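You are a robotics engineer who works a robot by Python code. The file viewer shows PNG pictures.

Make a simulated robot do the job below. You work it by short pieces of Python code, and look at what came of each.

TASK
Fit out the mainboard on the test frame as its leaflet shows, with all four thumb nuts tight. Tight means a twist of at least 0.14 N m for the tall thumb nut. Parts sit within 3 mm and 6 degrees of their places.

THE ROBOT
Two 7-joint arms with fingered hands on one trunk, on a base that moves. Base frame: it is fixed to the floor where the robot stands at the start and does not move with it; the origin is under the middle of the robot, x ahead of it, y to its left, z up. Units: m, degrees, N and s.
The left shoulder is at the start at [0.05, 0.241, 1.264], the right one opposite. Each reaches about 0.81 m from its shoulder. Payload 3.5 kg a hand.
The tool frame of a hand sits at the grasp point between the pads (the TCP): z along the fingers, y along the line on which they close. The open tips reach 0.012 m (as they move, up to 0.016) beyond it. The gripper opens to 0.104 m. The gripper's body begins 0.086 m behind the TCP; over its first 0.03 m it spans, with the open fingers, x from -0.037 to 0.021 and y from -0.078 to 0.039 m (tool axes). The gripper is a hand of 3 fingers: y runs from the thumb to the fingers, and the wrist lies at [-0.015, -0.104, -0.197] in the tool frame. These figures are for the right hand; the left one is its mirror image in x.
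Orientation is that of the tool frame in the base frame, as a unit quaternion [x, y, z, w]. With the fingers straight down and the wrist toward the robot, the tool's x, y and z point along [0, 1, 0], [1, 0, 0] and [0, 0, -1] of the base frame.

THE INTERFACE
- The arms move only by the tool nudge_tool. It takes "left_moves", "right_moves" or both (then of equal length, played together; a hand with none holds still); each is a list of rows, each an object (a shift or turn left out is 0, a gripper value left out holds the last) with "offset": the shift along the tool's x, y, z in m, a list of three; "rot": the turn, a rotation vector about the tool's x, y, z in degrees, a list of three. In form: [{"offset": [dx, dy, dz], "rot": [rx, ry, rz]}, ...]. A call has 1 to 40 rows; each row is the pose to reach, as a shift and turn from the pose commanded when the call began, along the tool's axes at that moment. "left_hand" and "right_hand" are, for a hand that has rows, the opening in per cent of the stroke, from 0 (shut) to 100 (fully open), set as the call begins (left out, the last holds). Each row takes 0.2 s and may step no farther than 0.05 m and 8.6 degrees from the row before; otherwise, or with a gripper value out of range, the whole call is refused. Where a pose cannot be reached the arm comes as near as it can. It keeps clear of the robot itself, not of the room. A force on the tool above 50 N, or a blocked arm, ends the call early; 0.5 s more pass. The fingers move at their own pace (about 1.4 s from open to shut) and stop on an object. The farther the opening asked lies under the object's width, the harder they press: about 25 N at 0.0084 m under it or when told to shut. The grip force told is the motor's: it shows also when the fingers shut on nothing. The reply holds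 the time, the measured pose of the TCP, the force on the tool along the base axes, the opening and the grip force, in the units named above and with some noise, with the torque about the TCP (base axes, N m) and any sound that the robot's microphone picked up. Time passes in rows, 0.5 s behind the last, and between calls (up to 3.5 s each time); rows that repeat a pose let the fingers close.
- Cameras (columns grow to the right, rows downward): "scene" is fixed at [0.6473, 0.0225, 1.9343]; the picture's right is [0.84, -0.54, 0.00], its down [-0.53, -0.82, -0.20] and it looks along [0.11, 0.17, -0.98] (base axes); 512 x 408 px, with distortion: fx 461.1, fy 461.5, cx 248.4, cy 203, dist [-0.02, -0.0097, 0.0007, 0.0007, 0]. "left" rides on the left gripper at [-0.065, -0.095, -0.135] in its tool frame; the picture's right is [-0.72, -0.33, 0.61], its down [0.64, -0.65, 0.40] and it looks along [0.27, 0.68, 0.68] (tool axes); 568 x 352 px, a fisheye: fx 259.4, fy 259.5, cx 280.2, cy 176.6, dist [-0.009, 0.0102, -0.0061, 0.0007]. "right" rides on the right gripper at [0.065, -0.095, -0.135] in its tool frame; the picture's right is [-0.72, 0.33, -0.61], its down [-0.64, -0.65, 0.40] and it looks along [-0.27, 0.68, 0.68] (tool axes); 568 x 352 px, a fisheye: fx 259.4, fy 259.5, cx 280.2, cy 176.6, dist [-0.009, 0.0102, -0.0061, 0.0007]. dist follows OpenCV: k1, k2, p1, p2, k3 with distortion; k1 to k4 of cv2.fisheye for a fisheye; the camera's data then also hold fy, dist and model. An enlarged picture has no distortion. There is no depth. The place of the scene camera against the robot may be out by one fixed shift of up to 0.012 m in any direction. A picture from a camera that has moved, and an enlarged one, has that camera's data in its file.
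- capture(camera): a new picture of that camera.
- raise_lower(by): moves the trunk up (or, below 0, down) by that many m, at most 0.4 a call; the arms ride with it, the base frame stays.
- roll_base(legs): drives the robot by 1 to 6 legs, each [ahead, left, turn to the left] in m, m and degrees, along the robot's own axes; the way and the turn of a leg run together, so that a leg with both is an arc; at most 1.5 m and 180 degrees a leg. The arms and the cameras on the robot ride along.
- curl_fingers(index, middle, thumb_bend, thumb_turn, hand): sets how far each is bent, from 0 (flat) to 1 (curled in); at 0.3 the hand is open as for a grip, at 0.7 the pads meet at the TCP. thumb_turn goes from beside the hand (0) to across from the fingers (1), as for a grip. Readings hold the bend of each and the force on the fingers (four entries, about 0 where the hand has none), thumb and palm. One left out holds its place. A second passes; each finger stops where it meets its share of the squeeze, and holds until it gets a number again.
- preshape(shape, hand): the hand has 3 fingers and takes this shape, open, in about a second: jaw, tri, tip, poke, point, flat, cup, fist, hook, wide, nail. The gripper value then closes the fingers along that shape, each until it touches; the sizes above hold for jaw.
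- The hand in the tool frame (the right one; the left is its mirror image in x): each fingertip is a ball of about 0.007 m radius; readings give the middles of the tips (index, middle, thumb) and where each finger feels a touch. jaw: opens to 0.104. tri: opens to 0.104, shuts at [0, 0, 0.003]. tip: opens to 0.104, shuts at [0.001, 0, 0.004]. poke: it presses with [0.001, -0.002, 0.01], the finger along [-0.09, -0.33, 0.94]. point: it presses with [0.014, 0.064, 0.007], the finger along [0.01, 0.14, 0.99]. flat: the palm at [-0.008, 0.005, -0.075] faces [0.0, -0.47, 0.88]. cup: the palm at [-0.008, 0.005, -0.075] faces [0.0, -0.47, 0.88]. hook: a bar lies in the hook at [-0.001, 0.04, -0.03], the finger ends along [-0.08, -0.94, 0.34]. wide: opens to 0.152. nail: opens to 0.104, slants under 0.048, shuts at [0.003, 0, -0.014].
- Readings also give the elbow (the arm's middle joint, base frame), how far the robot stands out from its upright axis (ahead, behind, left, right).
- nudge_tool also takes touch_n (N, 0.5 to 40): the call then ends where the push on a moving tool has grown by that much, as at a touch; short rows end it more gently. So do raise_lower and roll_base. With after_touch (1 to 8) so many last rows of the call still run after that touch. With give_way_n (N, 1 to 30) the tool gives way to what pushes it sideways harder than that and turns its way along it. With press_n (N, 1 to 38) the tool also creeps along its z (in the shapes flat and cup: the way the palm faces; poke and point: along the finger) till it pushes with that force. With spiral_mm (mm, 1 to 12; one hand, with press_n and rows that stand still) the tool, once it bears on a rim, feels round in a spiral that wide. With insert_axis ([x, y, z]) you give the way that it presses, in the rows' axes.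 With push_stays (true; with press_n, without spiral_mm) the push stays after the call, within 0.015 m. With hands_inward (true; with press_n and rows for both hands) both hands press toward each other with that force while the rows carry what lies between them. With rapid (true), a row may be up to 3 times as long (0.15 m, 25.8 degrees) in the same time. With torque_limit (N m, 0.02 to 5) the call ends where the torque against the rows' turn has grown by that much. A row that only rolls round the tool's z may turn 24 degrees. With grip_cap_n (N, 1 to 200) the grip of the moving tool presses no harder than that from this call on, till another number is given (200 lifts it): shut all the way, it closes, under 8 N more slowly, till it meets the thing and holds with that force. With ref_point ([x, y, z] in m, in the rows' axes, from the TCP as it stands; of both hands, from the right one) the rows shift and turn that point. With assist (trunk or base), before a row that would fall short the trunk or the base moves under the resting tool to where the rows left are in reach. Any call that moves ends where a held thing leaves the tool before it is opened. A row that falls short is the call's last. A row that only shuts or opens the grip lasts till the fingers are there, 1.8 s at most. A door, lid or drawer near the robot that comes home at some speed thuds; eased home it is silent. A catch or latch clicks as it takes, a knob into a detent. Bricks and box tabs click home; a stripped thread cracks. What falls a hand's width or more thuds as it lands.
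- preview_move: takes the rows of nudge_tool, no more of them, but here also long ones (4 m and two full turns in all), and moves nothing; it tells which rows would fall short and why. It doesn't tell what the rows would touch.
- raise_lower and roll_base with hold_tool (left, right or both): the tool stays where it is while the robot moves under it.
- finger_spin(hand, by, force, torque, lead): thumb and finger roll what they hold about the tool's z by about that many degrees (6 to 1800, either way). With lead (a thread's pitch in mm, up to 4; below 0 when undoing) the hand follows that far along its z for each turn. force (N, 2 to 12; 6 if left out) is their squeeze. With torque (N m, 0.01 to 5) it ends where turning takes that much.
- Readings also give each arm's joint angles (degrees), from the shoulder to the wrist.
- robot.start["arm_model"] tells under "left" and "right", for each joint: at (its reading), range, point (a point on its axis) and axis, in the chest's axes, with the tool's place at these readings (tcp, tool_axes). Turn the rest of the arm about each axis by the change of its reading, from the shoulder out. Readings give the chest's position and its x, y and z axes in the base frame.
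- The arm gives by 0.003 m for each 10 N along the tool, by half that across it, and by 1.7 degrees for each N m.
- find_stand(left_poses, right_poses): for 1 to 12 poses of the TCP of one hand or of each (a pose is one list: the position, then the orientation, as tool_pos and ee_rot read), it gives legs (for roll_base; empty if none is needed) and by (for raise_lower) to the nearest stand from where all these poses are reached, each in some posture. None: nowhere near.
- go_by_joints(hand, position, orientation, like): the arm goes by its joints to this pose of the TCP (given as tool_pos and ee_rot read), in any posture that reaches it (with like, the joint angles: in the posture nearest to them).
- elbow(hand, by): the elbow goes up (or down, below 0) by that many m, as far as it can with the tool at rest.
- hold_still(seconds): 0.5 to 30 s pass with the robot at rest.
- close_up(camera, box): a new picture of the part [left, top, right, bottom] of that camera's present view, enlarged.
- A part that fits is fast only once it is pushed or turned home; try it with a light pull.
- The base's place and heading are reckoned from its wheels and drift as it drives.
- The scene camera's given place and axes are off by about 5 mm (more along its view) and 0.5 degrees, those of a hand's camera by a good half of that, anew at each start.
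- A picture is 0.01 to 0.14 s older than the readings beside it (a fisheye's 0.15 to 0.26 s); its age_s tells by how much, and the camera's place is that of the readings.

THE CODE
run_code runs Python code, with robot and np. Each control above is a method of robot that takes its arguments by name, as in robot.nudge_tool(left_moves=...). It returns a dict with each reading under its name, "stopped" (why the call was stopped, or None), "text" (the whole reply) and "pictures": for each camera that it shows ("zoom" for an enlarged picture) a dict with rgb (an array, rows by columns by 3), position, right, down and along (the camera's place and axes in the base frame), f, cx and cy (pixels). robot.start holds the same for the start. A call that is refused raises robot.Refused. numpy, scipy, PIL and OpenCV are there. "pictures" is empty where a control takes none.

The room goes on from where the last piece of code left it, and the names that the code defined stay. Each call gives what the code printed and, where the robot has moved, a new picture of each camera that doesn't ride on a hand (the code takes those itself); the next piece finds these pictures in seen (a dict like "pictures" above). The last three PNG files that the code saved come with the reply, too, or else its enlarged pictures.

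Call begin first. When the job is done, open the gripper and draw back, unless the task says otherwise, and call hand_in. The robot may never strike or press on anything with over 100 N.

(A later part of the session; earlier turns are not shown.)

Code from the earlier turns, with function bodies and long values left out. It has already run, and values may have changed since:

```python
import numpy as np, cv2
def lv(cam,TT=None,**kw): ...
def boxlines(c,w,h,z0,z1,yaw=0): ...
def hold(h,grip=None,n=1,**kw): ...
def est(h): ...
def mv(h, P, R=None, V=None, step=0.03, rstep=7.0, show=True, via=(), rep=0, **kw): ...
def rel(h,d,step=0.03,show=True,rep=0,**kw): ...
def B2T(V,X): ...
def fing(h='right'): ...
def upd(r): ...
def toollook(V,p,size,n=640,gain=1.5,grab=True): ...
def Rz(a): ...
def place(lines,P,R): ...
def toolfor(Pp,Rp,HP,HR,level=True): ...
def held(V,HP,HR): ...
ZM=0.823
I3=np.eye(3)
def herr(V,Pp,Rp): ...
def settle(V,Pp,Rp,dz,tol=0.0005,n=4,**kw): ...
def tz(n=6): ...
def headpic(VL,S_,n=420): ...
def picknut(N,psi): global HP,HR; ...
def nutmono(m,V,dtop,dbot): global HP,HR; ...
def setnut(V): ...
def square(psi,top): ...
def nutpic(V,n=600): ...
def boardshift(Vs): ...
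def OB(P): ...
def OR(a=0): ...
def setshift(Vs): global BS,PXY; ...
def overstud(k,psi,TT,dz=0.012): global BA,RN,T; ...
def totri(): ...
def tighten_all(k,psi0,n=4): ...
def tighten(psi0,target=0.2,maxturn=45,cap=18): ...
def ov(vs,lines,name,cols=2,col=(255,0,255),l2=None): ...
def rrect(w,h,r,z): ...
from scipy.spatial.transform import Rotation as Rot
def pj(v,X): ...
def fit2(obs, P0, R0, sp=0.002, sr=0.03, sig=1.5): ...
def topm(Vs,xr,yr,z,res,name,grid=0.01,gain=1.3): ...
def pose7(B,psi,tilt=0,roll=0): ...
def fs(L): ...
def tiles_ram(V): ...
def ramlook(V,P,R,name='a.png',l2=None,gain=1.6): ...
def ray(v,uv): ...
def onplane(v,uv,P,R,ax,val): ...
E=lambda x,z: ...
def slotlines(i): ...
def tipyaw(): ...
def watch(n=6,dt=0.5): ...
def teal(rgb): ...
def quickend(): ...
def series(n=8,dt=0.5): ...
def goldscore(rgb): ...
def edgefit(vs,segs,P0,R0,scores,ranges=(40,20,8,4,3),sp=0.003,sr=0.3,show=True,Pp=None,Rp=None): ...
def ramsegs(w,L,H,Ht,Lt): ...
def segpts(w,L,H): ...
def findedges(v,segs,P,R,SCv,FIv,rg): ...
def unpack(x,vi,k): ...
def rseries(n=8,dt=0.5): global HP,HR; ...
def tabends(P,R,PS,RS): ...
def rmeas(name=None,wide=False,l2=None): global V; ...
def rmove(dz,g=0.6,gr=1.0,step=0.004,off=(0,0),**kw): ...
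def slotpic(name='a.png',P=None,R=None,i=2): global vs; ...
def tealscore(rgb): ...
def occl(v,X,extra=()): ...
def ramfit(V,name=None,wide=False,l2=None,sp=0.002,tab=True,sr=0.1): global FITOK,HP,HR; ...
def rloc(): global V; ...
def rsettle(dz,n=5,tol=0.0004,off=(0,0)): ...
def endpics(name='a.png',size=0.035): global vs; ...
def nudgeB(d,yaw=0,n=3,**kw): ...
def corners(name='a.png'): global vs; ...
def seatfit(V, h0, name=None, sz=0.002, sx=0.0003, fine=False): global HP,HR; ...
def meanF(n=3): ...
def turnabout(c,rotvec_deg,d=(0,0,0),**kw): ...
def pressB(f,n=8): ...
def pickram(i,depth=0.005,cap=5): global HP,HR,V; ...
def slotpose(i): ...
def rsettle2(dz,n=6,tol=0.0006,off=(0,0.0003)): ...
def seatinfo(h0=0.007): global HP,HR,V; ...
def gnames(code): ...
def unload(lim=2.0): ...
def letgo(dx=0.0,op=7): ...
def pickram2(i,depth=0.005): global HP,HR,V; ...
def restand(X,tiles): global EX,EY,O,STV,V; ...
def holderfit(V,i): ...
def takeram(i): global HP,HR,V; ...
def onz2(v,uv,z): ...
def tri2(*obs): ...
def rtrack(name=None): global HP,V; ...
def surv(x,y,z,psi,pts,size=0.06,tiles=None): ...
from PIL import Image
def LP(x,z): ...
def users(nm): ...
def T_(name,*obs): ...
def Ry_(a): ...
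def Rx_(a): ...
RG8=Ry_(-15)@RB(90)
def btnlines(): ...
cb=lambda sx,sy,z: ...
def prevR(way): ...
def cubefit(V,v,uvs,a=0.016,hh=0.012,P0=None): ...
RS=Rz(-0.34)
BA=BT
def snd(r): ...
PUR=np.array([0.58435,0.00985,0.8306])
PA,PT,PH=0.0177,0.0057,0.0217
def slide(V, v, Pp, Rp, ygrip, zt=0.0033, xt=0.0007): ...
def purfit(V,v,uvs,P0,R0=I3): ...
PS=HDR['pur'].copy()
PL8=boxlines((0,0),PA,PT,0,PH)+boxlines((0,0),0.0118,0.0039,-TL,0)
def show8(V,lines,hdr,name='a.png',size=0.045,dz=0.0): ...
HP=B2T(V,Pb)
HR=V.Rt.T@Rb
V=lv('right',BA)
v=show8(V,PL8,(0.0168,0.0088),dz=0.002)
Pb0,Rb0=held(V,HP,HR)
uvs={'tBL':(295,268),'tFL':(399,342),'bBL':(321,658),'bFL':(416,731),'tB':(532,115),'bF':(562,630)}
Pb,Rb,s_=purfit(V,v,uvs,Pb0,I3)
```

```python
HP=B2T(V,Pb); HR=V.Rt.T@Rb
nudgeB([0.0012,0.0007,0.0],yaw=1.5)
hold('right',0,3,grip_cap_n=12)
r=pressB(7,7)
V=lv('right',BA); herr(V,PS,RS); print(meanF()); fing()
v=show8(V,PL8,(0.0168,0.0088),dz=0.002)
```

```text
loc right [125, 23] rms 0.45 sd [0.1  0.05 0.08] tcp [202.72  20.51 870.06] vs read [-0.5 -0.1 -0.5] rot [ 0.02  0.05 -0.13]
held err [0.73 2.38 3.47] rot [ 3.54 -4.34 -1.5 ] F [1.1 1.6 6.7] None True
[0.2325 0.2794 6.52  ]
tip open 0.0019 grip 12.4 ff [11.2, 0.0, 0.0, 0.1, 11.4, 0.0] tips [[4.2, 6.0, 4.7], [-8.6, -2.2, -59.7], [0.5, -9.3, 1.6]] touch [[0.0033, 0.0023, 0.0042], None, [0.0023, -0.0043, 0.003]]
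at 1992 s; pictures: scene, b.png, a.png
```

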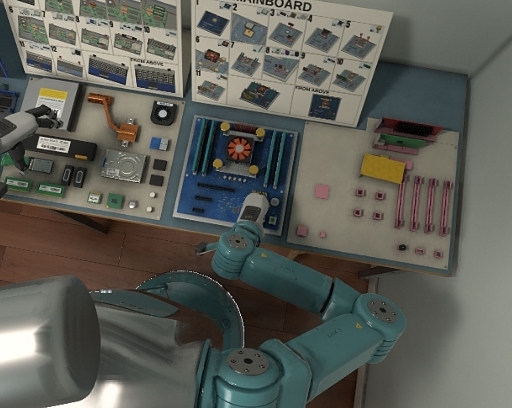

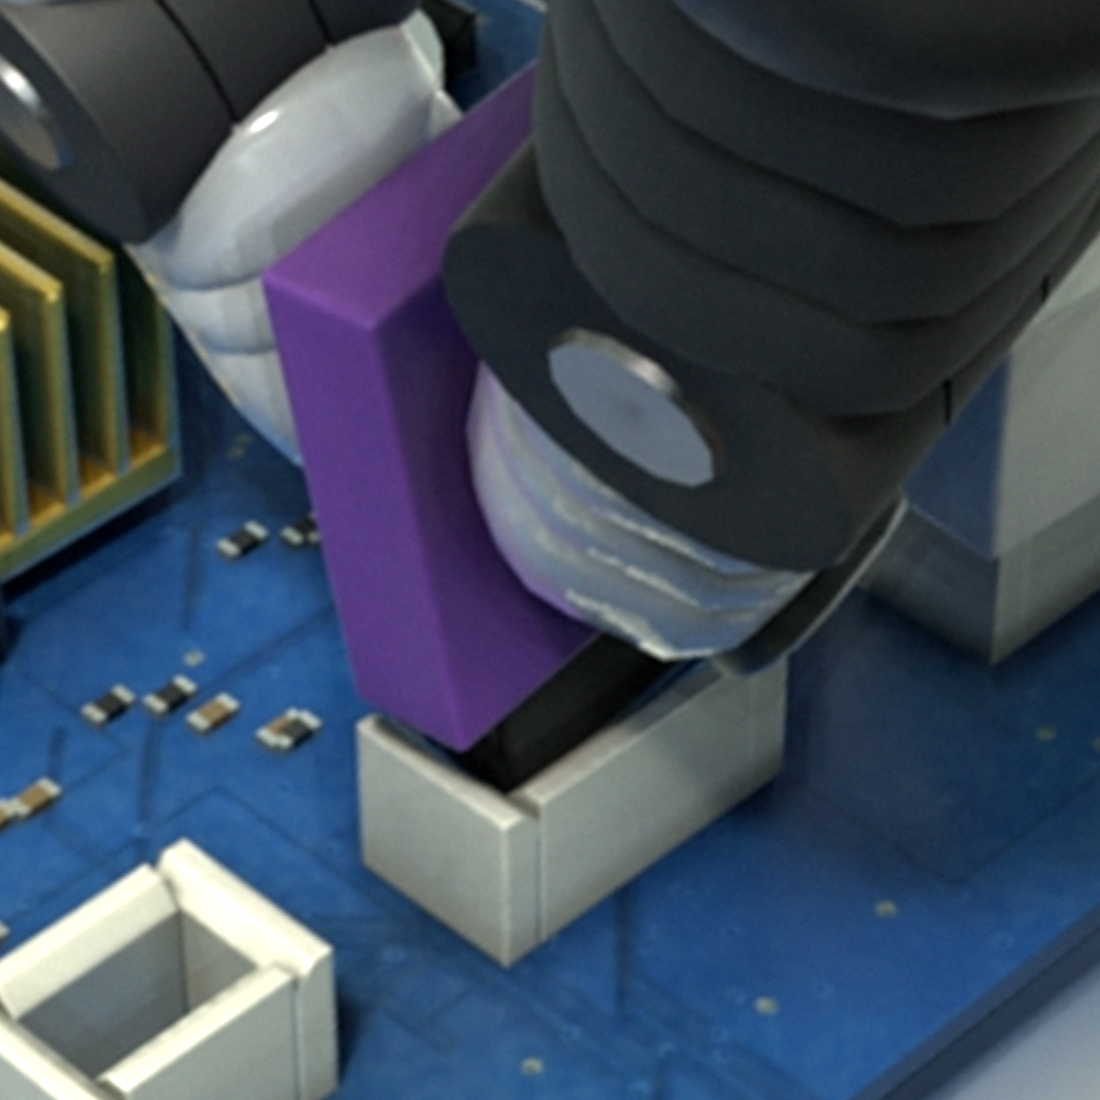

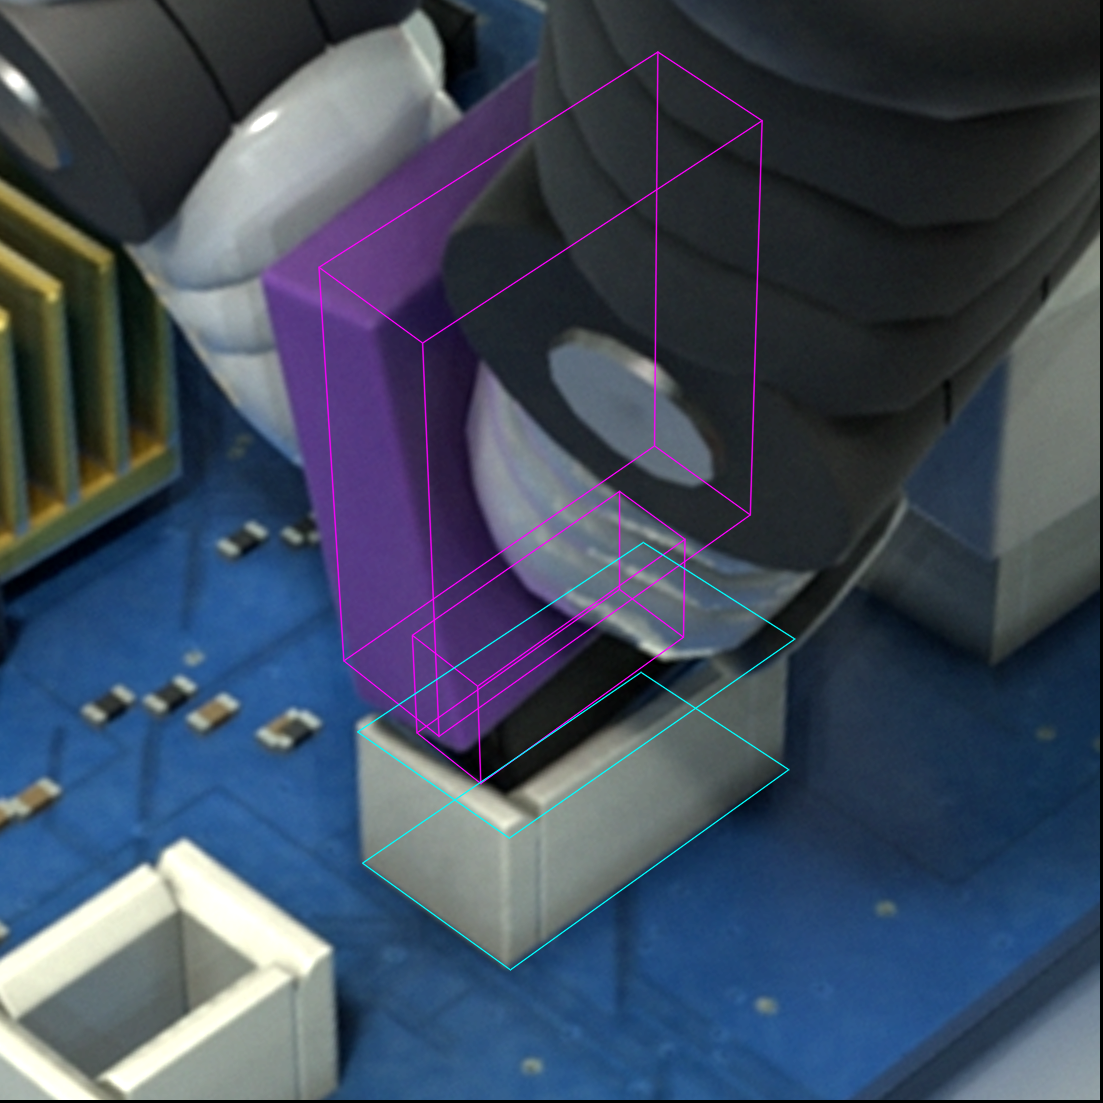

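```python
unload()
hold('right',0,2,grip_cap_n=6)
rel('right',(0,0,0.008),step=0.002,rep=3)
V=lv('right',BA); herr(V,PS,RS); print(meanF()); fing()
v=show8(V,PL8,(0.0168,0.0088),dz=0.002)
```

```text
F [0.4 0.6 6.9]
F [0.6 0.1 3. ]
F [-0.1 -0.1  0.8]
right B [202.9  19.8 878.4] psi 86.8 z [ 0.254  0.047 -0.966] F [-0.3 -0.4 -0.2] T [ 0.01 -0.   -0.01] open 0.0022 grip 6.4 q [32, 49, -72, 132, -2, -95, 72] elb [ 428. -178. 1078.] stop None
loc right [134, 25] rms 0.34 sd [0.1  0.05 0.07] tcp [203.71  19.35 877.49] vs read [ 0.6  0.  -0.6] rot [ 0.11  0.2  -0.17]
held err [ 1.68  1.2  10.9 ] rot [ 3.48 -4.22 -1.48] F [-0.3 -0.4 -0.2] None True
[ 0.1555 -0.1559 -0.04  ]
tip open 0.0019 grip 5.4 ff [5.0, 0.0, 0.0, 0.0, 5.0, 0.0] tips [[1.2, 5.9, 4.7], [-8.6, -2.2, -59.7], [0.7, -9.9, 2.7]] touch [[0.0011, 0.002, 0.0036], None, [0.0011, -0.0041, 0.0028]]
at 1999 s; pictures: scene, b.png, a.png
```

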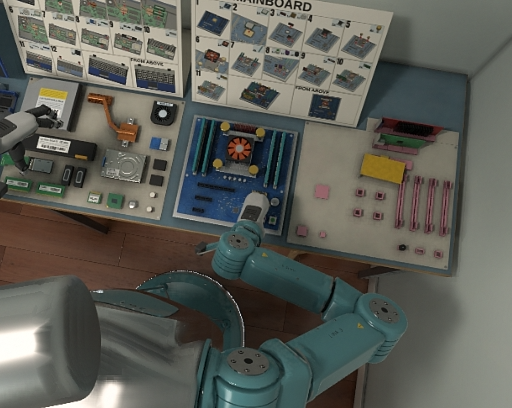

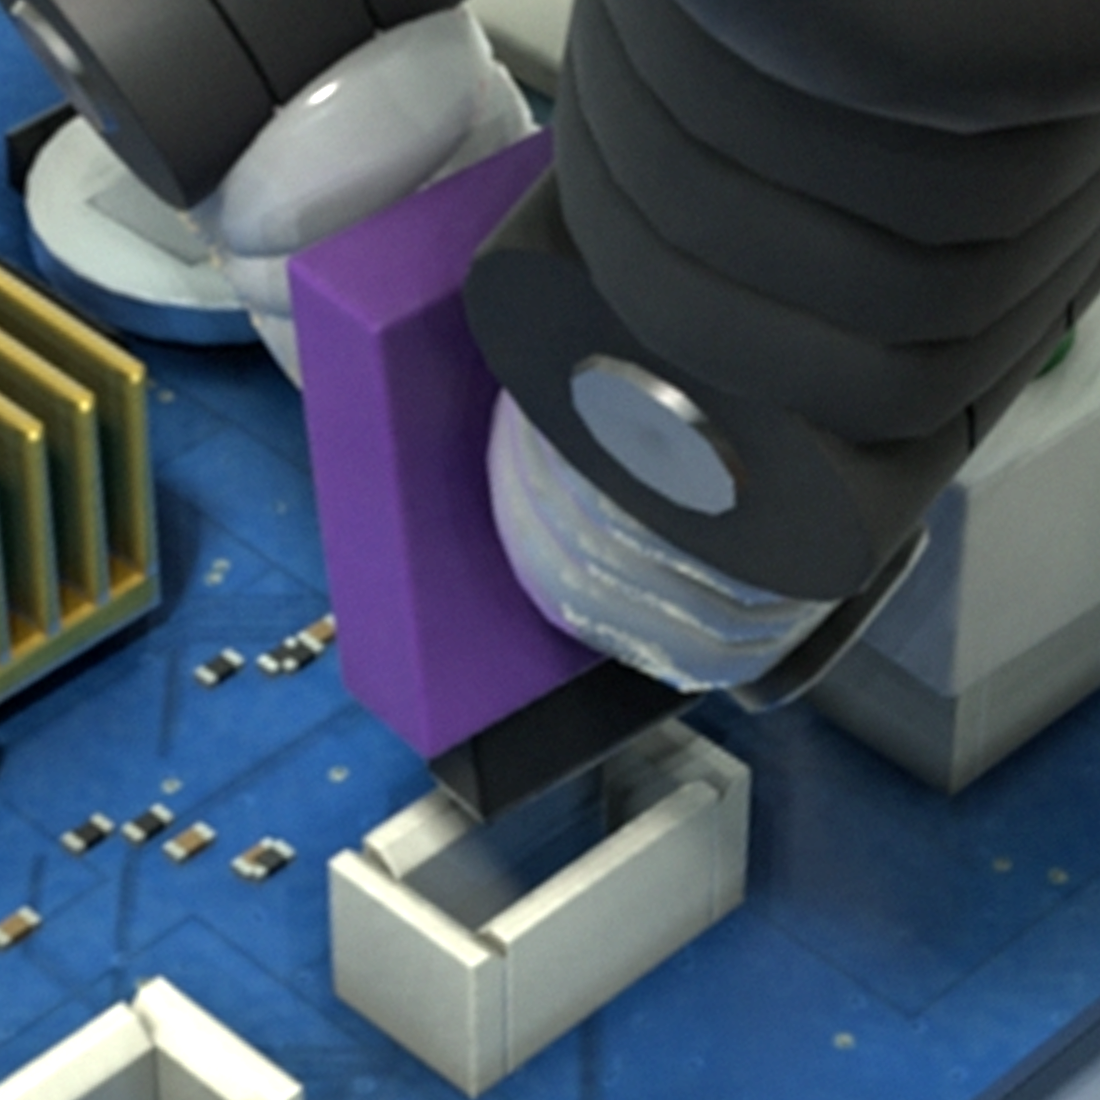

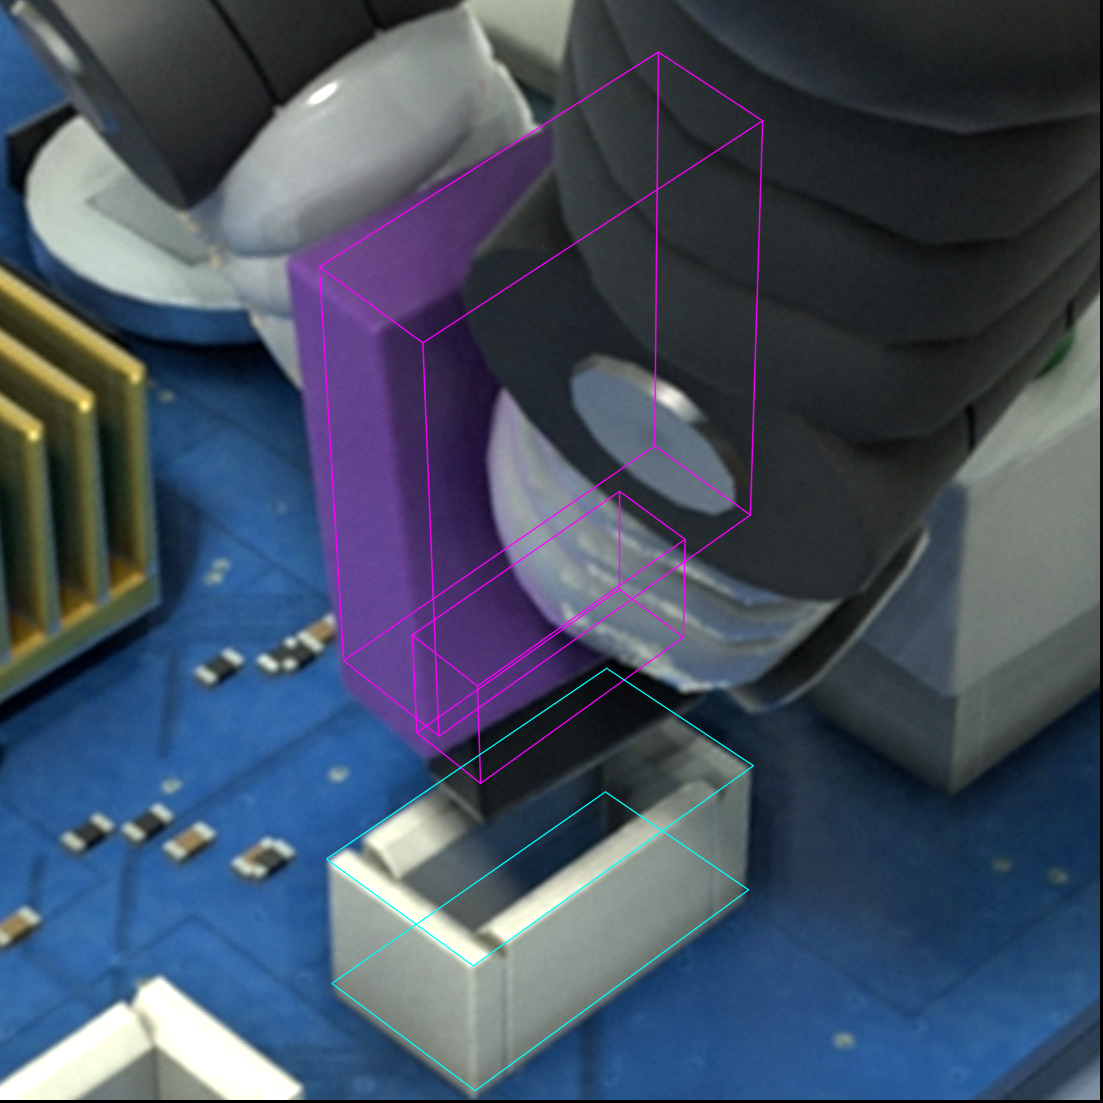

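```python
Pb0,Rb0=held(V,HP,HR)
uvs={'tBL':(288,262),'tFL':(378,331),'bBL':(347,692),'bFL':(429,760),'tB':(548,126),'bF':(607,660),'kBL':(431,771),'kFL':(485,822),'kFR':(707,698)}
Pb,Rb,s_=purfit(V,v,uvs,Pb0,I3)
HP=B2T(V,Pb); HR=V.Rt.T@Rb
Pt_,Rt_=toolfor(PS,RS,HP,HR,level=False); print(np.round(Pt_*1000,1),np.round(Rt_,3))
```

```text
res [ 0.2 -0.2 -0.8 -1.5 -1.4 -2.3  0.   0.6 -3.7  1.3 -1.2  4.3  1.2  1.4  1.1 -4.3] 
 dP(model) mm [-0.7  -1.29 -0.98] +- [0.34 0.35 0.45] dR [-3.11 -2.7  -7.59] +- [0.26 0.15 0.27]
scale 0.9979 P-PS [ 0.77 -0.29 10.18] rot [-3.12 -2.69 -7.25] tab [ 1.03 -0.64  4.19] rel tcp [ -0.57  -1.39 -17.81]
[203.7  18.8 867.3] [[-0.979 -0.065  0.195]
 [-0.04   0.991  0.13 ]
 [-0.202  0.119 -0.972]]
at 1999 s; pictures: none, as the robot has not moved
```

```python
PS2=PS+[-0.0003,-0.0001,0]
V=settle(V,PS2,RS,0.011,tol=0.001,n=2)
V=settle(V,PS2,RS,0.008,tol=0.0004,n=4)
fing()
v=show8(V,PL8,(0.0168,0.0088),dz=0.002)
```

```text
held err [ 0.07 -0.31 10.79] rot [ 0.01 -0.43  0.33] F [0.4 0.1 0. ] None True
held err [0.67 1.04 9.59] rot [-0.08  0.07 -0.13] F [0.1 0.1 0.2] None True
held err [-0.37  0.13  8.38] rot [-0.15 -0.08 -0.14] F [-0.  -0.4 -0.2] None True
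tip open 0.0016 grip 6.7 ff [5.0, 0.1, 0.0, 0.0, 5.1, 0.0] tips [[1.2, 5.9, 4.7], [-8.6, -2.2, -59.7], [0.1, -10.3, 3.3]] touch [[0.0003, 0.0016, 0.0037], None, [0.0006, -0.004, 0.0032]]
at 2002 s; pictures: scene, b.png, a.png
```

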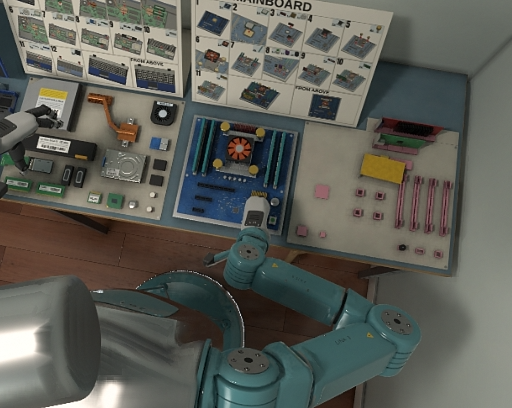

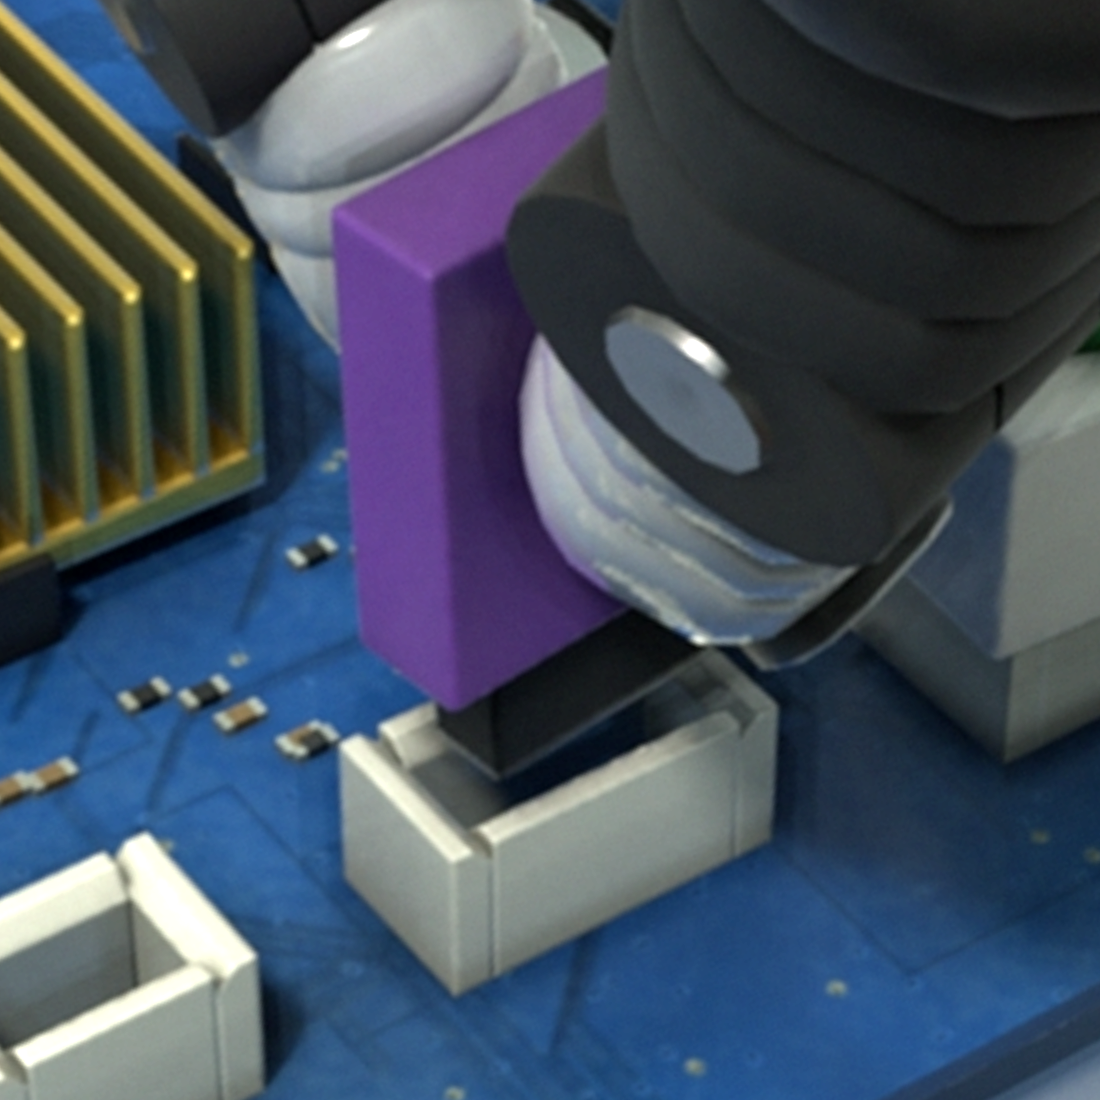

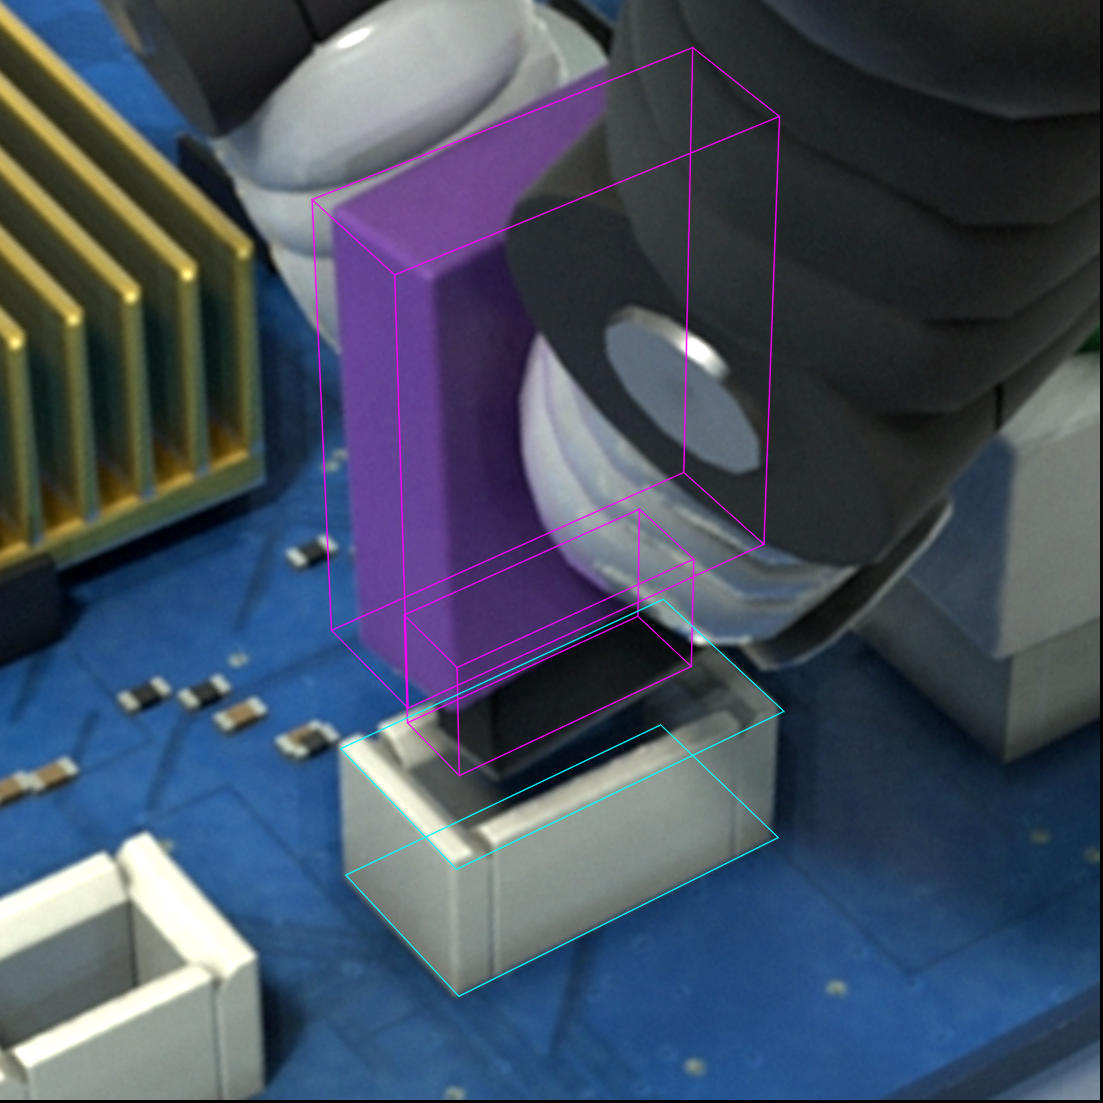

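```python
rel('right',(0,0,0.045),step=0.008)
RGb=Rz(0)@Rx_(3.2)@Ry_(2.5)@RG8
mv('right',np.array([0.25,0.018,0.925]),RGb,step=0.02)
mv('right',np.array([0.56,0.01,0.915]),RGb,step=0.025)
mv('right',np.array([0.5848,0.0108,0.866]),RGb,step=0.01,rep=3)
V=est('right'); fing()
v=V.look(PUR+[0,0,0.012],0.055,'a.png',n=1200,gain=1.7)
```

```text
right B [202.6  19.3 922. ] psi 93.6 z [ 0.197  0.127 -0.972] F [ 0.9 -0.1  0.4] T [ 0.04 -0.02  0.02] open 0.0016 grip 5.6 q [34, 56, -69, 142, 0, -91, 69] elb [ 453. -188. 1105.] stop None
right B [249.3  18.4 925.8] psi 90.1 z [ 0.209  0.059 -0.976] F [-0.2 -0.3 -0.5] T [-0.   -0.03  0.01] open 0.0016 grip 5.8 q [35, 65, -67, 141, 8, -86, 71] elb [ 481. -200. 1146.] stop None
right B [563.6  12.  916.2] psi 90.3 z [ 0.216  0.058 -0.975] F [-0.6  0.4 -0.7] T [-0.01  0.01  0.01] open 0.0015 grip 5.7 q [26, 103, -69, 104, 8, -13, 79] elb [ 517. -292. 1312.] stop None
right B [582.4   8.6 863. ] psi 90.2 z [ 0.219  0.05  -0.974] F [-0.5  0.4  0. ] T [ 0.02  0.02 -0.04] open 0.0016 grip 5.5 q [36, 95, -82, 93, -8, -9, 91] elb [ 522. -279. 1269.] stop None
tip open 0.0016 grip 5.5 ff [4.9, 0.0, 0.1, 0.0, 4.9, 0.0] tips [[1.2, 5.9, 4.7], [-8.6, -2.2, -59.7], [0.5, -9.8, 2.9]] touch [[0.001, 0.0016, 0.0042], None, [0.0009, -0.0031, 0.0029]]
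at 2009 s; pictures: scene, a.png
```

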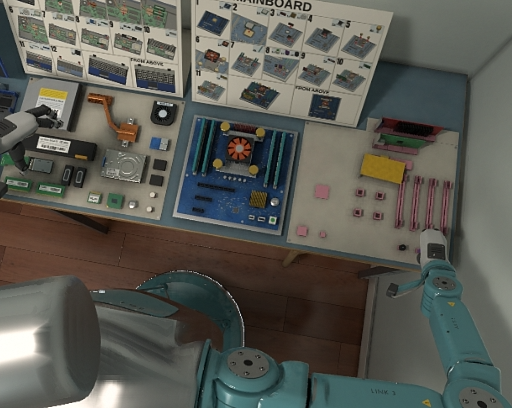

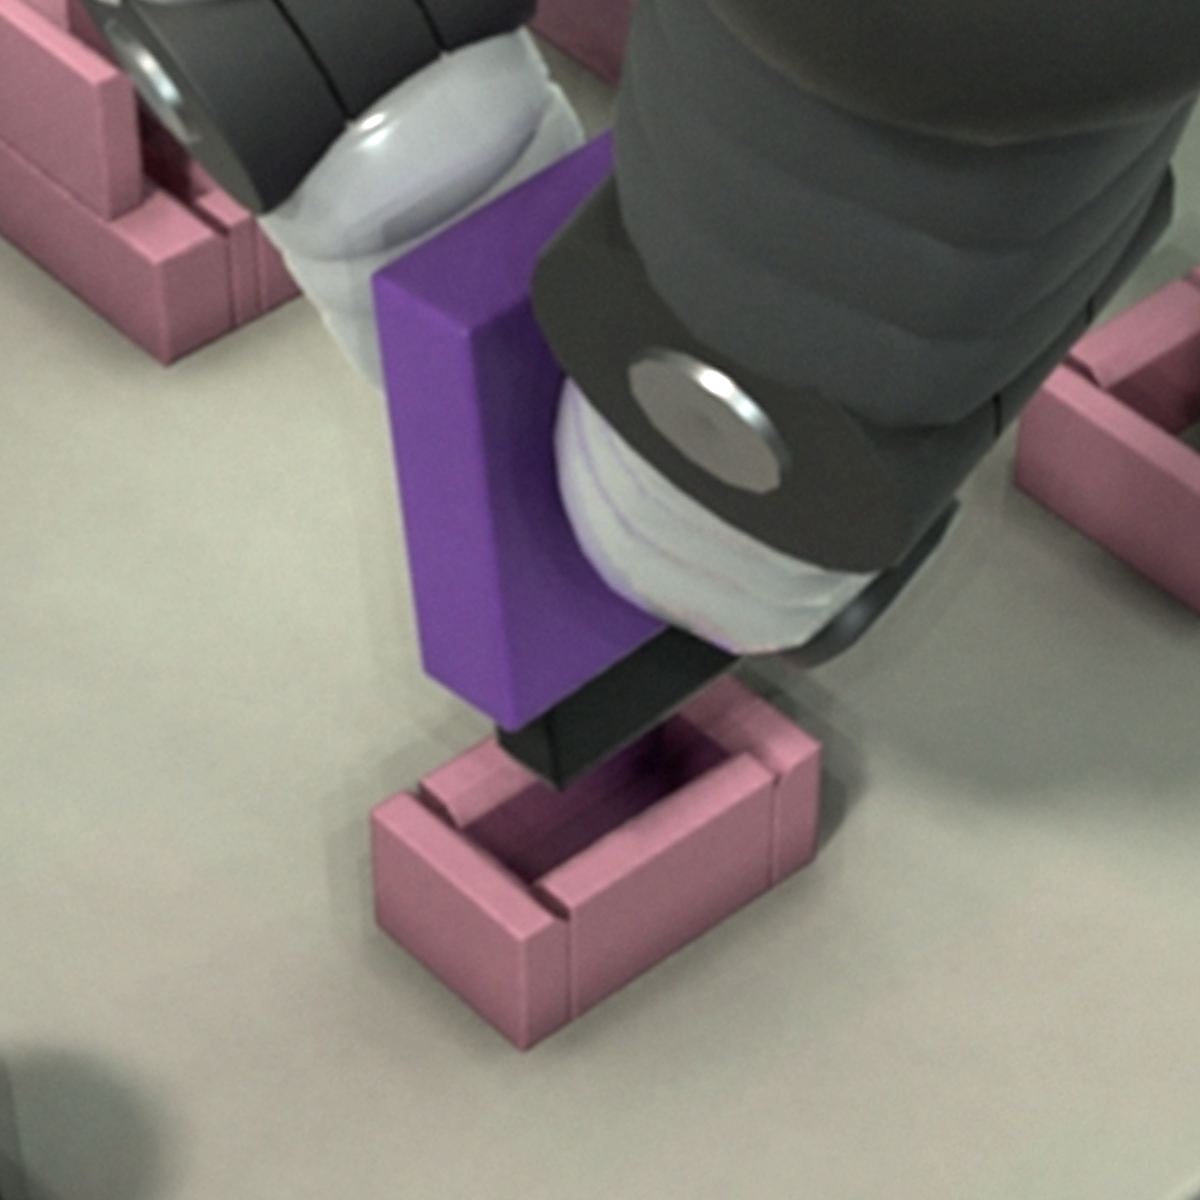

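```python
bp=np.array([onz2(v,uv,ZM) for uv in [(378,918),(526,1051),(814,857)]]); print(np.round(bp*1000,2))
tp=np.array([onz2(v,uv,ZM+0.0075) for uv in [(371,812),(526,936),(821,745)]]); print(np.round(tp*1000,2))
PSH=PS.copy()
PS=(tp[0]+tp[2])/2; RS=I3.copy(); print(np.round(PS*1000,2))
uvs={'tBL':(372,277),'tFL':(468,331),'bBL':(425,674),'bFL':(512,732),'tB':(610,130),'bF':(668,626),'kBL':(499,745),'kFL':(559,790)}
Pb,Rb,s_=purfit(V,v,uvs,V.P+[0,0,-0.0177],I3)
```

```text
[[575.05  15.6  823.  ]
 [574.95   4.4  823.  ]
 [593.79   4.55 823.  ]]
[[574.97  15.6  830.5 ]
 [575.35   4.73 830.5 ]
 [594.09   4.76 830.5 ]]
[584.53  10.18 830.5 ]
res [ 0.5 -1.6 -0.6  1.5 -0.6 -1.1  0.8  0.6 -0.3  1.1  0.4  2.9 -0.1 -1.7] 
 dP(model) mm [-0.66 -2.2   0.37] +- [0.41 0.53 0.66] dR [-4.25 -1.51  2.51] +- [0.33 0.23 0.37]
scale 1.0032 P-PS [-2.48 -4.   16.  ] rot [-4.25 -1.51  2.51] tab [-2.32 -4.45 10.02] rel tcp [ -0.36  -1.87 -17.74]
at 2009 s; pictures: none, as the robot has not moved
```

```python
HP=B2T(V,Pb); HR=V.Rt.T@Rb
def esettle(Pp,Rp,dz,tol=0.0005,n=4):
    for i in range(n+1):
        V_=est('right'); Pq,Rq=held(V_,HP,HR); e=Pq-(Pp+[0,0,dz]); rv=np.degrees(Rot.from_matrix(Rq@Rp.T).as_rotvec())
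        print('err',np.round(e*1000,2),np.round(rv,1))
        if i==n or (np.abs(e[:2]).max()<tol and abs(e[2])<0.0012 and np.abs(rv).max()<0.8): break
        Pt_,Rt_=toolfor(Pp+[0,0,dz],Rp,HP,HR,level=False)
        d_=Pt_-V_.P
        if np.linalg.norm(d_)<0.003: d_=d_*0.7
        mv('right',V_.P+d_,Rt_,V_,step=0.005,rep=3,show=False)
    return V_
V=esettle(PS,RS,0.009)
fing()
v=show8(V,PL8,(0.019,0.011),dz=0.002)
```

```text
err [-2.48 -4.    7.  ] [-4.3 -1.5  2.5]
err [1.39 0.68 0.93] [ 0.3 -0.2 -0.3]
err [-0.65  0.1   0.87] [-0.1 -0.   0.1]
err [-0.73  0.16  0.8 ] [-0.1 -0.   0.1]
err [-0.73  0.86 -0.66] [-0.1  0.2 -0.4]
tip open 0.0017 grip 6.0 ff [4.9, 0.0, 0.0, 0.0, 4.9, 0.1] tips [[1.2, 5.9, 4.7], [-8.6, -2.2, -59.7], [0.1, -9.7, 3.1]] touch [[0.001, 0.0021, 0.0041], None, [0.0002, -0.0037, 0.0022]]
at 2013 s; pictures: scene, b.png, a.png
```

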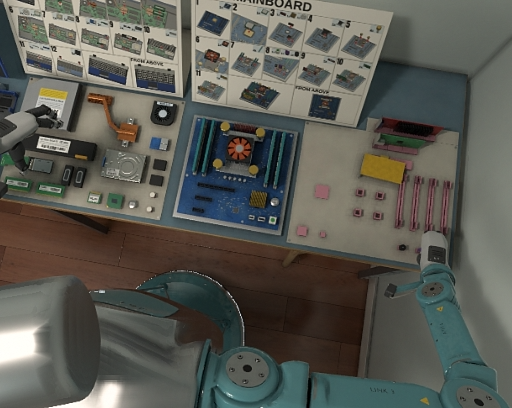

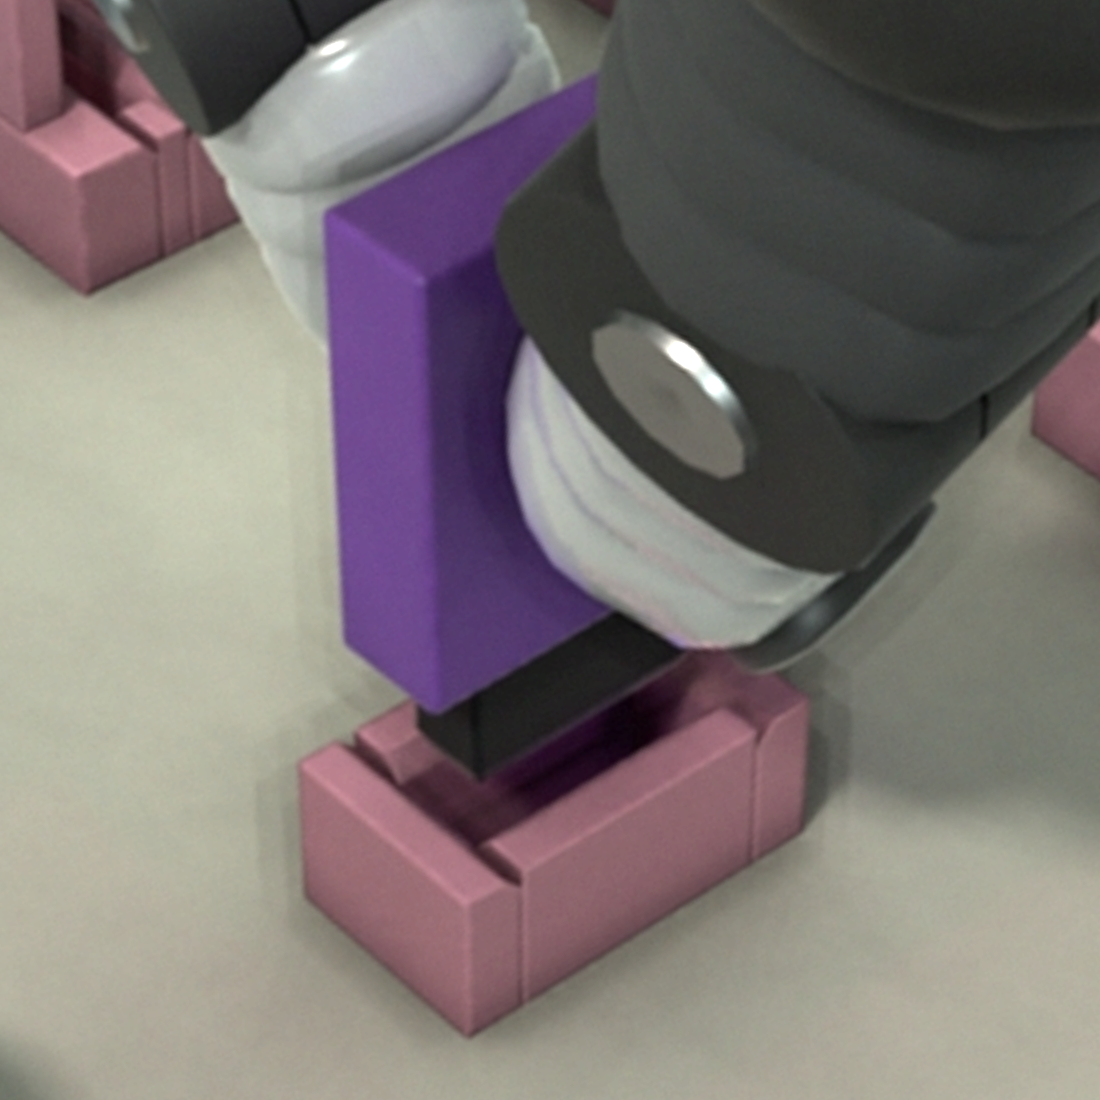

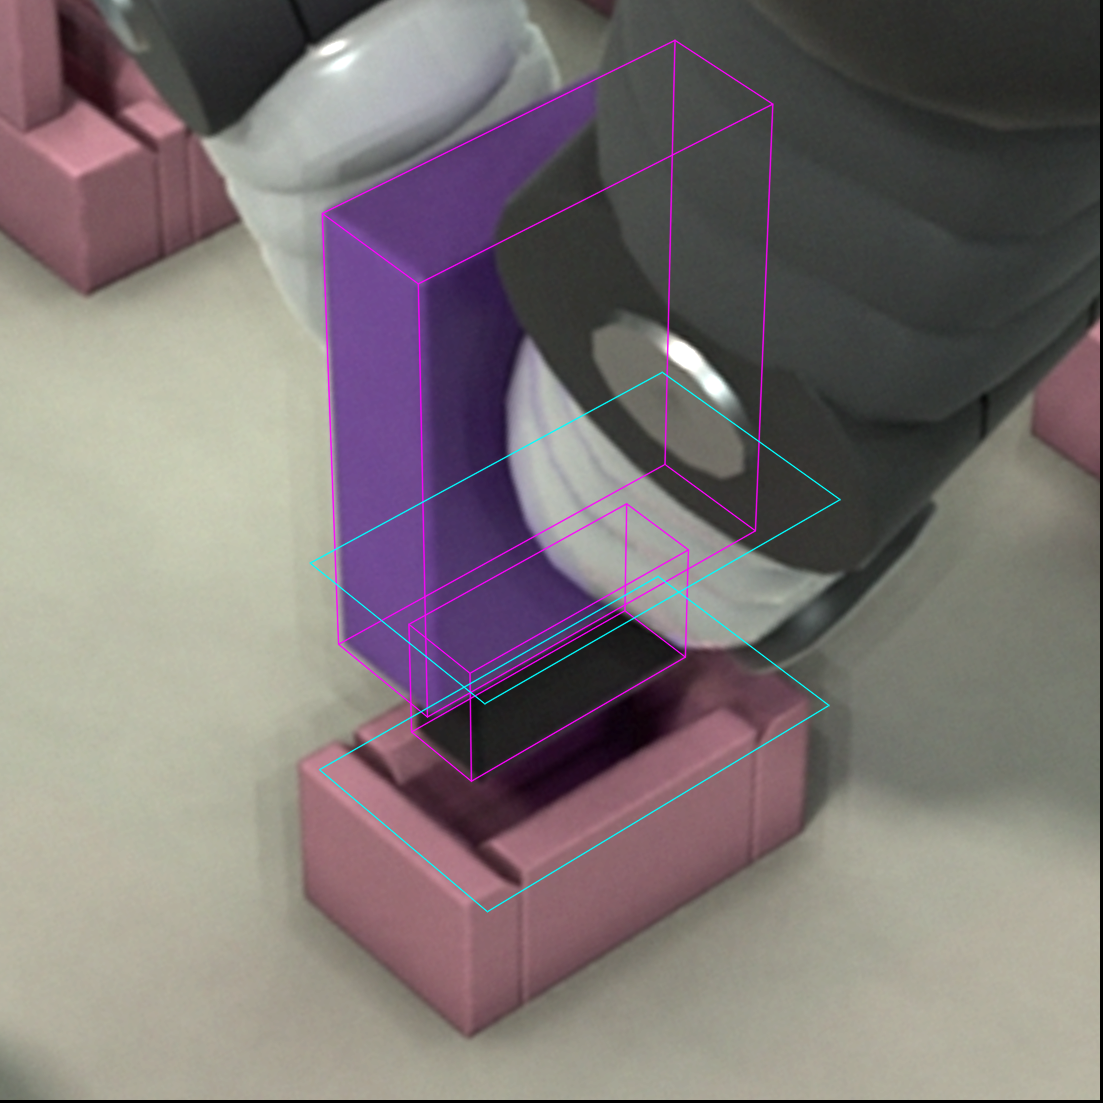

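```python
tp=np.array([onz2(v,uv,ZM+0.0075) for uv in [(300,765),(468,902),(808,697)]]); print(np.round(((tp[0]+tp[2])/2-held(V,HP,HR)[0])*1000,2))
rel('right',(0,0,-0.011),step=0.001,touch_n=1.8)
V=est('right'); herr(V,PS,RS); print(meanF()); fing()
v=V.look(PS+[0,0,0.008],0.045,'a.png',n=1000,gain=1.7)
```

```text
[ 0.34 -0.03 -8.34]
right B [585.8  11.2 847.9] psi 86.9 z [ 0.196  0.108 -0.975] F [-0.8  0.5  0.3] T [ 0.02  0.01 -0.02] open 0.0017 grip 5.9 q [47, 92, -97, 90, -40, -12, 127] elb [ 520. -277. 1254.] stop stopped in row 10 (right hand): the force on the tool changed by as much as was asked; the commanded pose now lies on the row's line, as far along as the tool got
held err [-0.29 -0.06  0.04] rot [-0.14  0.21 -0.37] F [-0.8  0.5  0.3] stopped in row 10 (right hand): the force on the tool changed by as much as was asked; the commanded pose now lies on the row's line, as far along as the tool got False
[-0.3051 -0.3184  0.46  ]
tip open 0.0017 grip 6.2 ff [5.1, 0.1, 0.0, 0.0, 5.2, 0.0] tips [[1.2, 5.9, 4.7], [-8.6, -2.2, -59.7], [0.1, -9.7, 3.1]] touch [[0.0011, 0.0025, 0.0038], None, [0.0012, -0.0038, 0.0032]]
at 2017 s; pictures: scene, a.png
```

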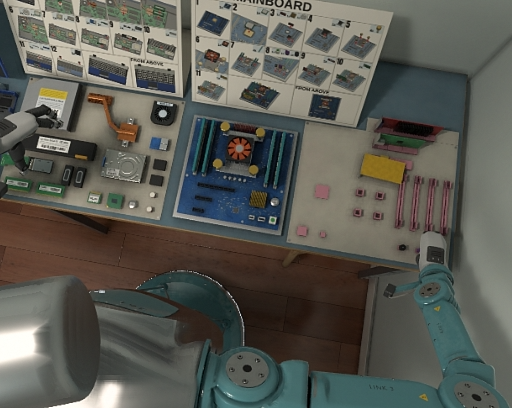

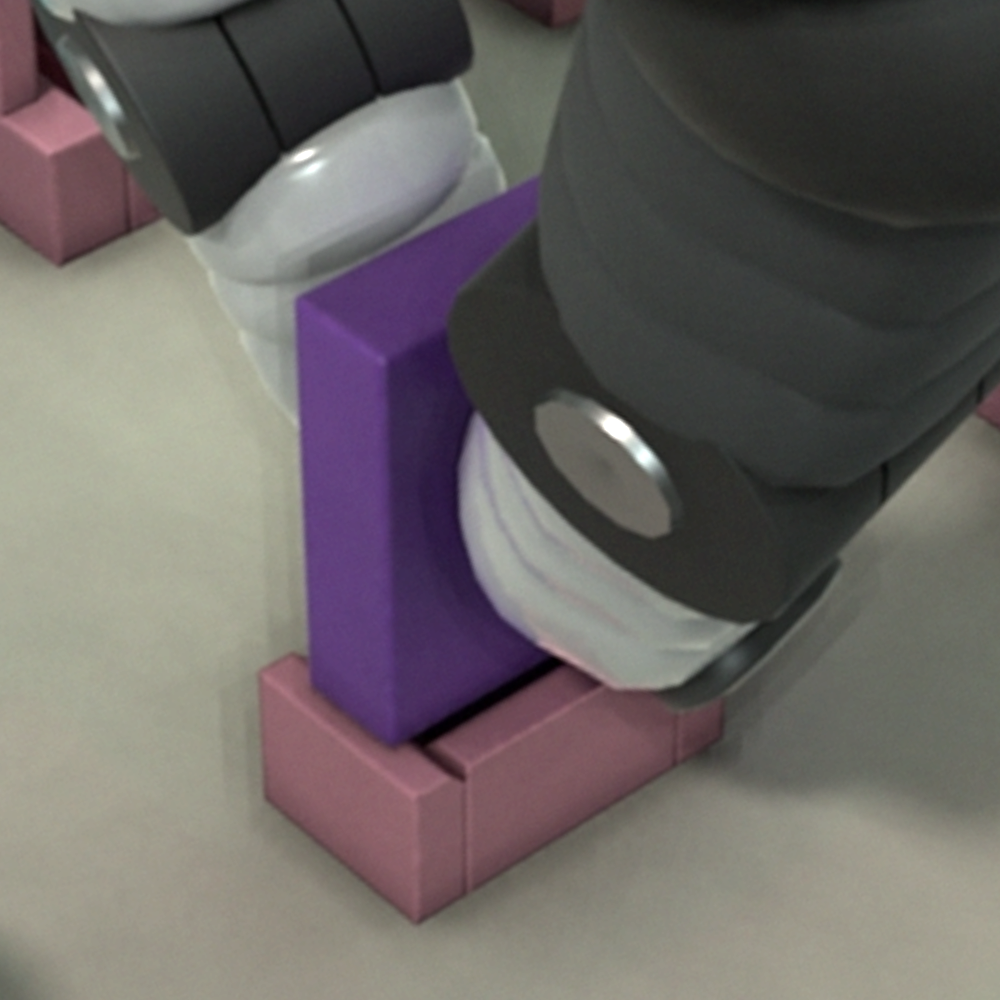

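```python
hold('right',17,4)
rel('right',(0,0,0.05),step=0.008)
mv('right',np.array([0.575,0.01,0.905]),RG8,rep=1)
robot.preshape(shape='tri',hand='right')
hold('right',4,4); fing()
V=est('right'); v1=toollook(V,np.array([0,0,0.0]),0.08,n=700)
hold('right',15,3); fing()
V=est('right'); v2=V.look(PUR+[0,0,0.012],0.06,None,n=700)
ov([v2],place(boxlines((0,0),PA,PT,0,PH),PUR,I3),'b.png',cols=1)
Image.fromarray(v1['rgb']).save('a.png')
```

```text
right B [586.2  11.7 897.8] psi 86.9 z [ 0.196  0.108 -0.975] F [ 0.5 -0.1 -0.1] T [-0.01 -0.01 -0.01] open 0.0189 grip 0.1 q [40, 100, -84, 98, -18, -10, 105] elb [ 521. -300. 1289.] stop None
right B [575.3   8.9 905.5] psi 90.4 z [ 0.258  0.005 -0.966] F [0.3 0.4 0.3] T [ 0.    0.03 -0.01] open 0.0189 grip 0.1 q [9, 103, -55, 102, 11, -13, 77] elb [ 521. -271. 1314.] stop None
tri open 0.0036 grip 0.1 ff [0.0, 0.0, 0.0, 0.0, 0.1, 0.0] tips [[8.4, 9.4, 3.3], [-8.4, 9.6, 4.1], [-0.2, -10.2, 2.4]] touch None
tri open 0.0147 grip 0.0 ff [0.0, 0.0, 0.0, 0.0, 0.0, 0.1] tips [[9.2, 14.7, 4.5], [-8.3, 14.5, 3.2], [0.1, -14.3, 2.9]] touch None
at 2026 s; pictures: scene, b.png, a.png
```

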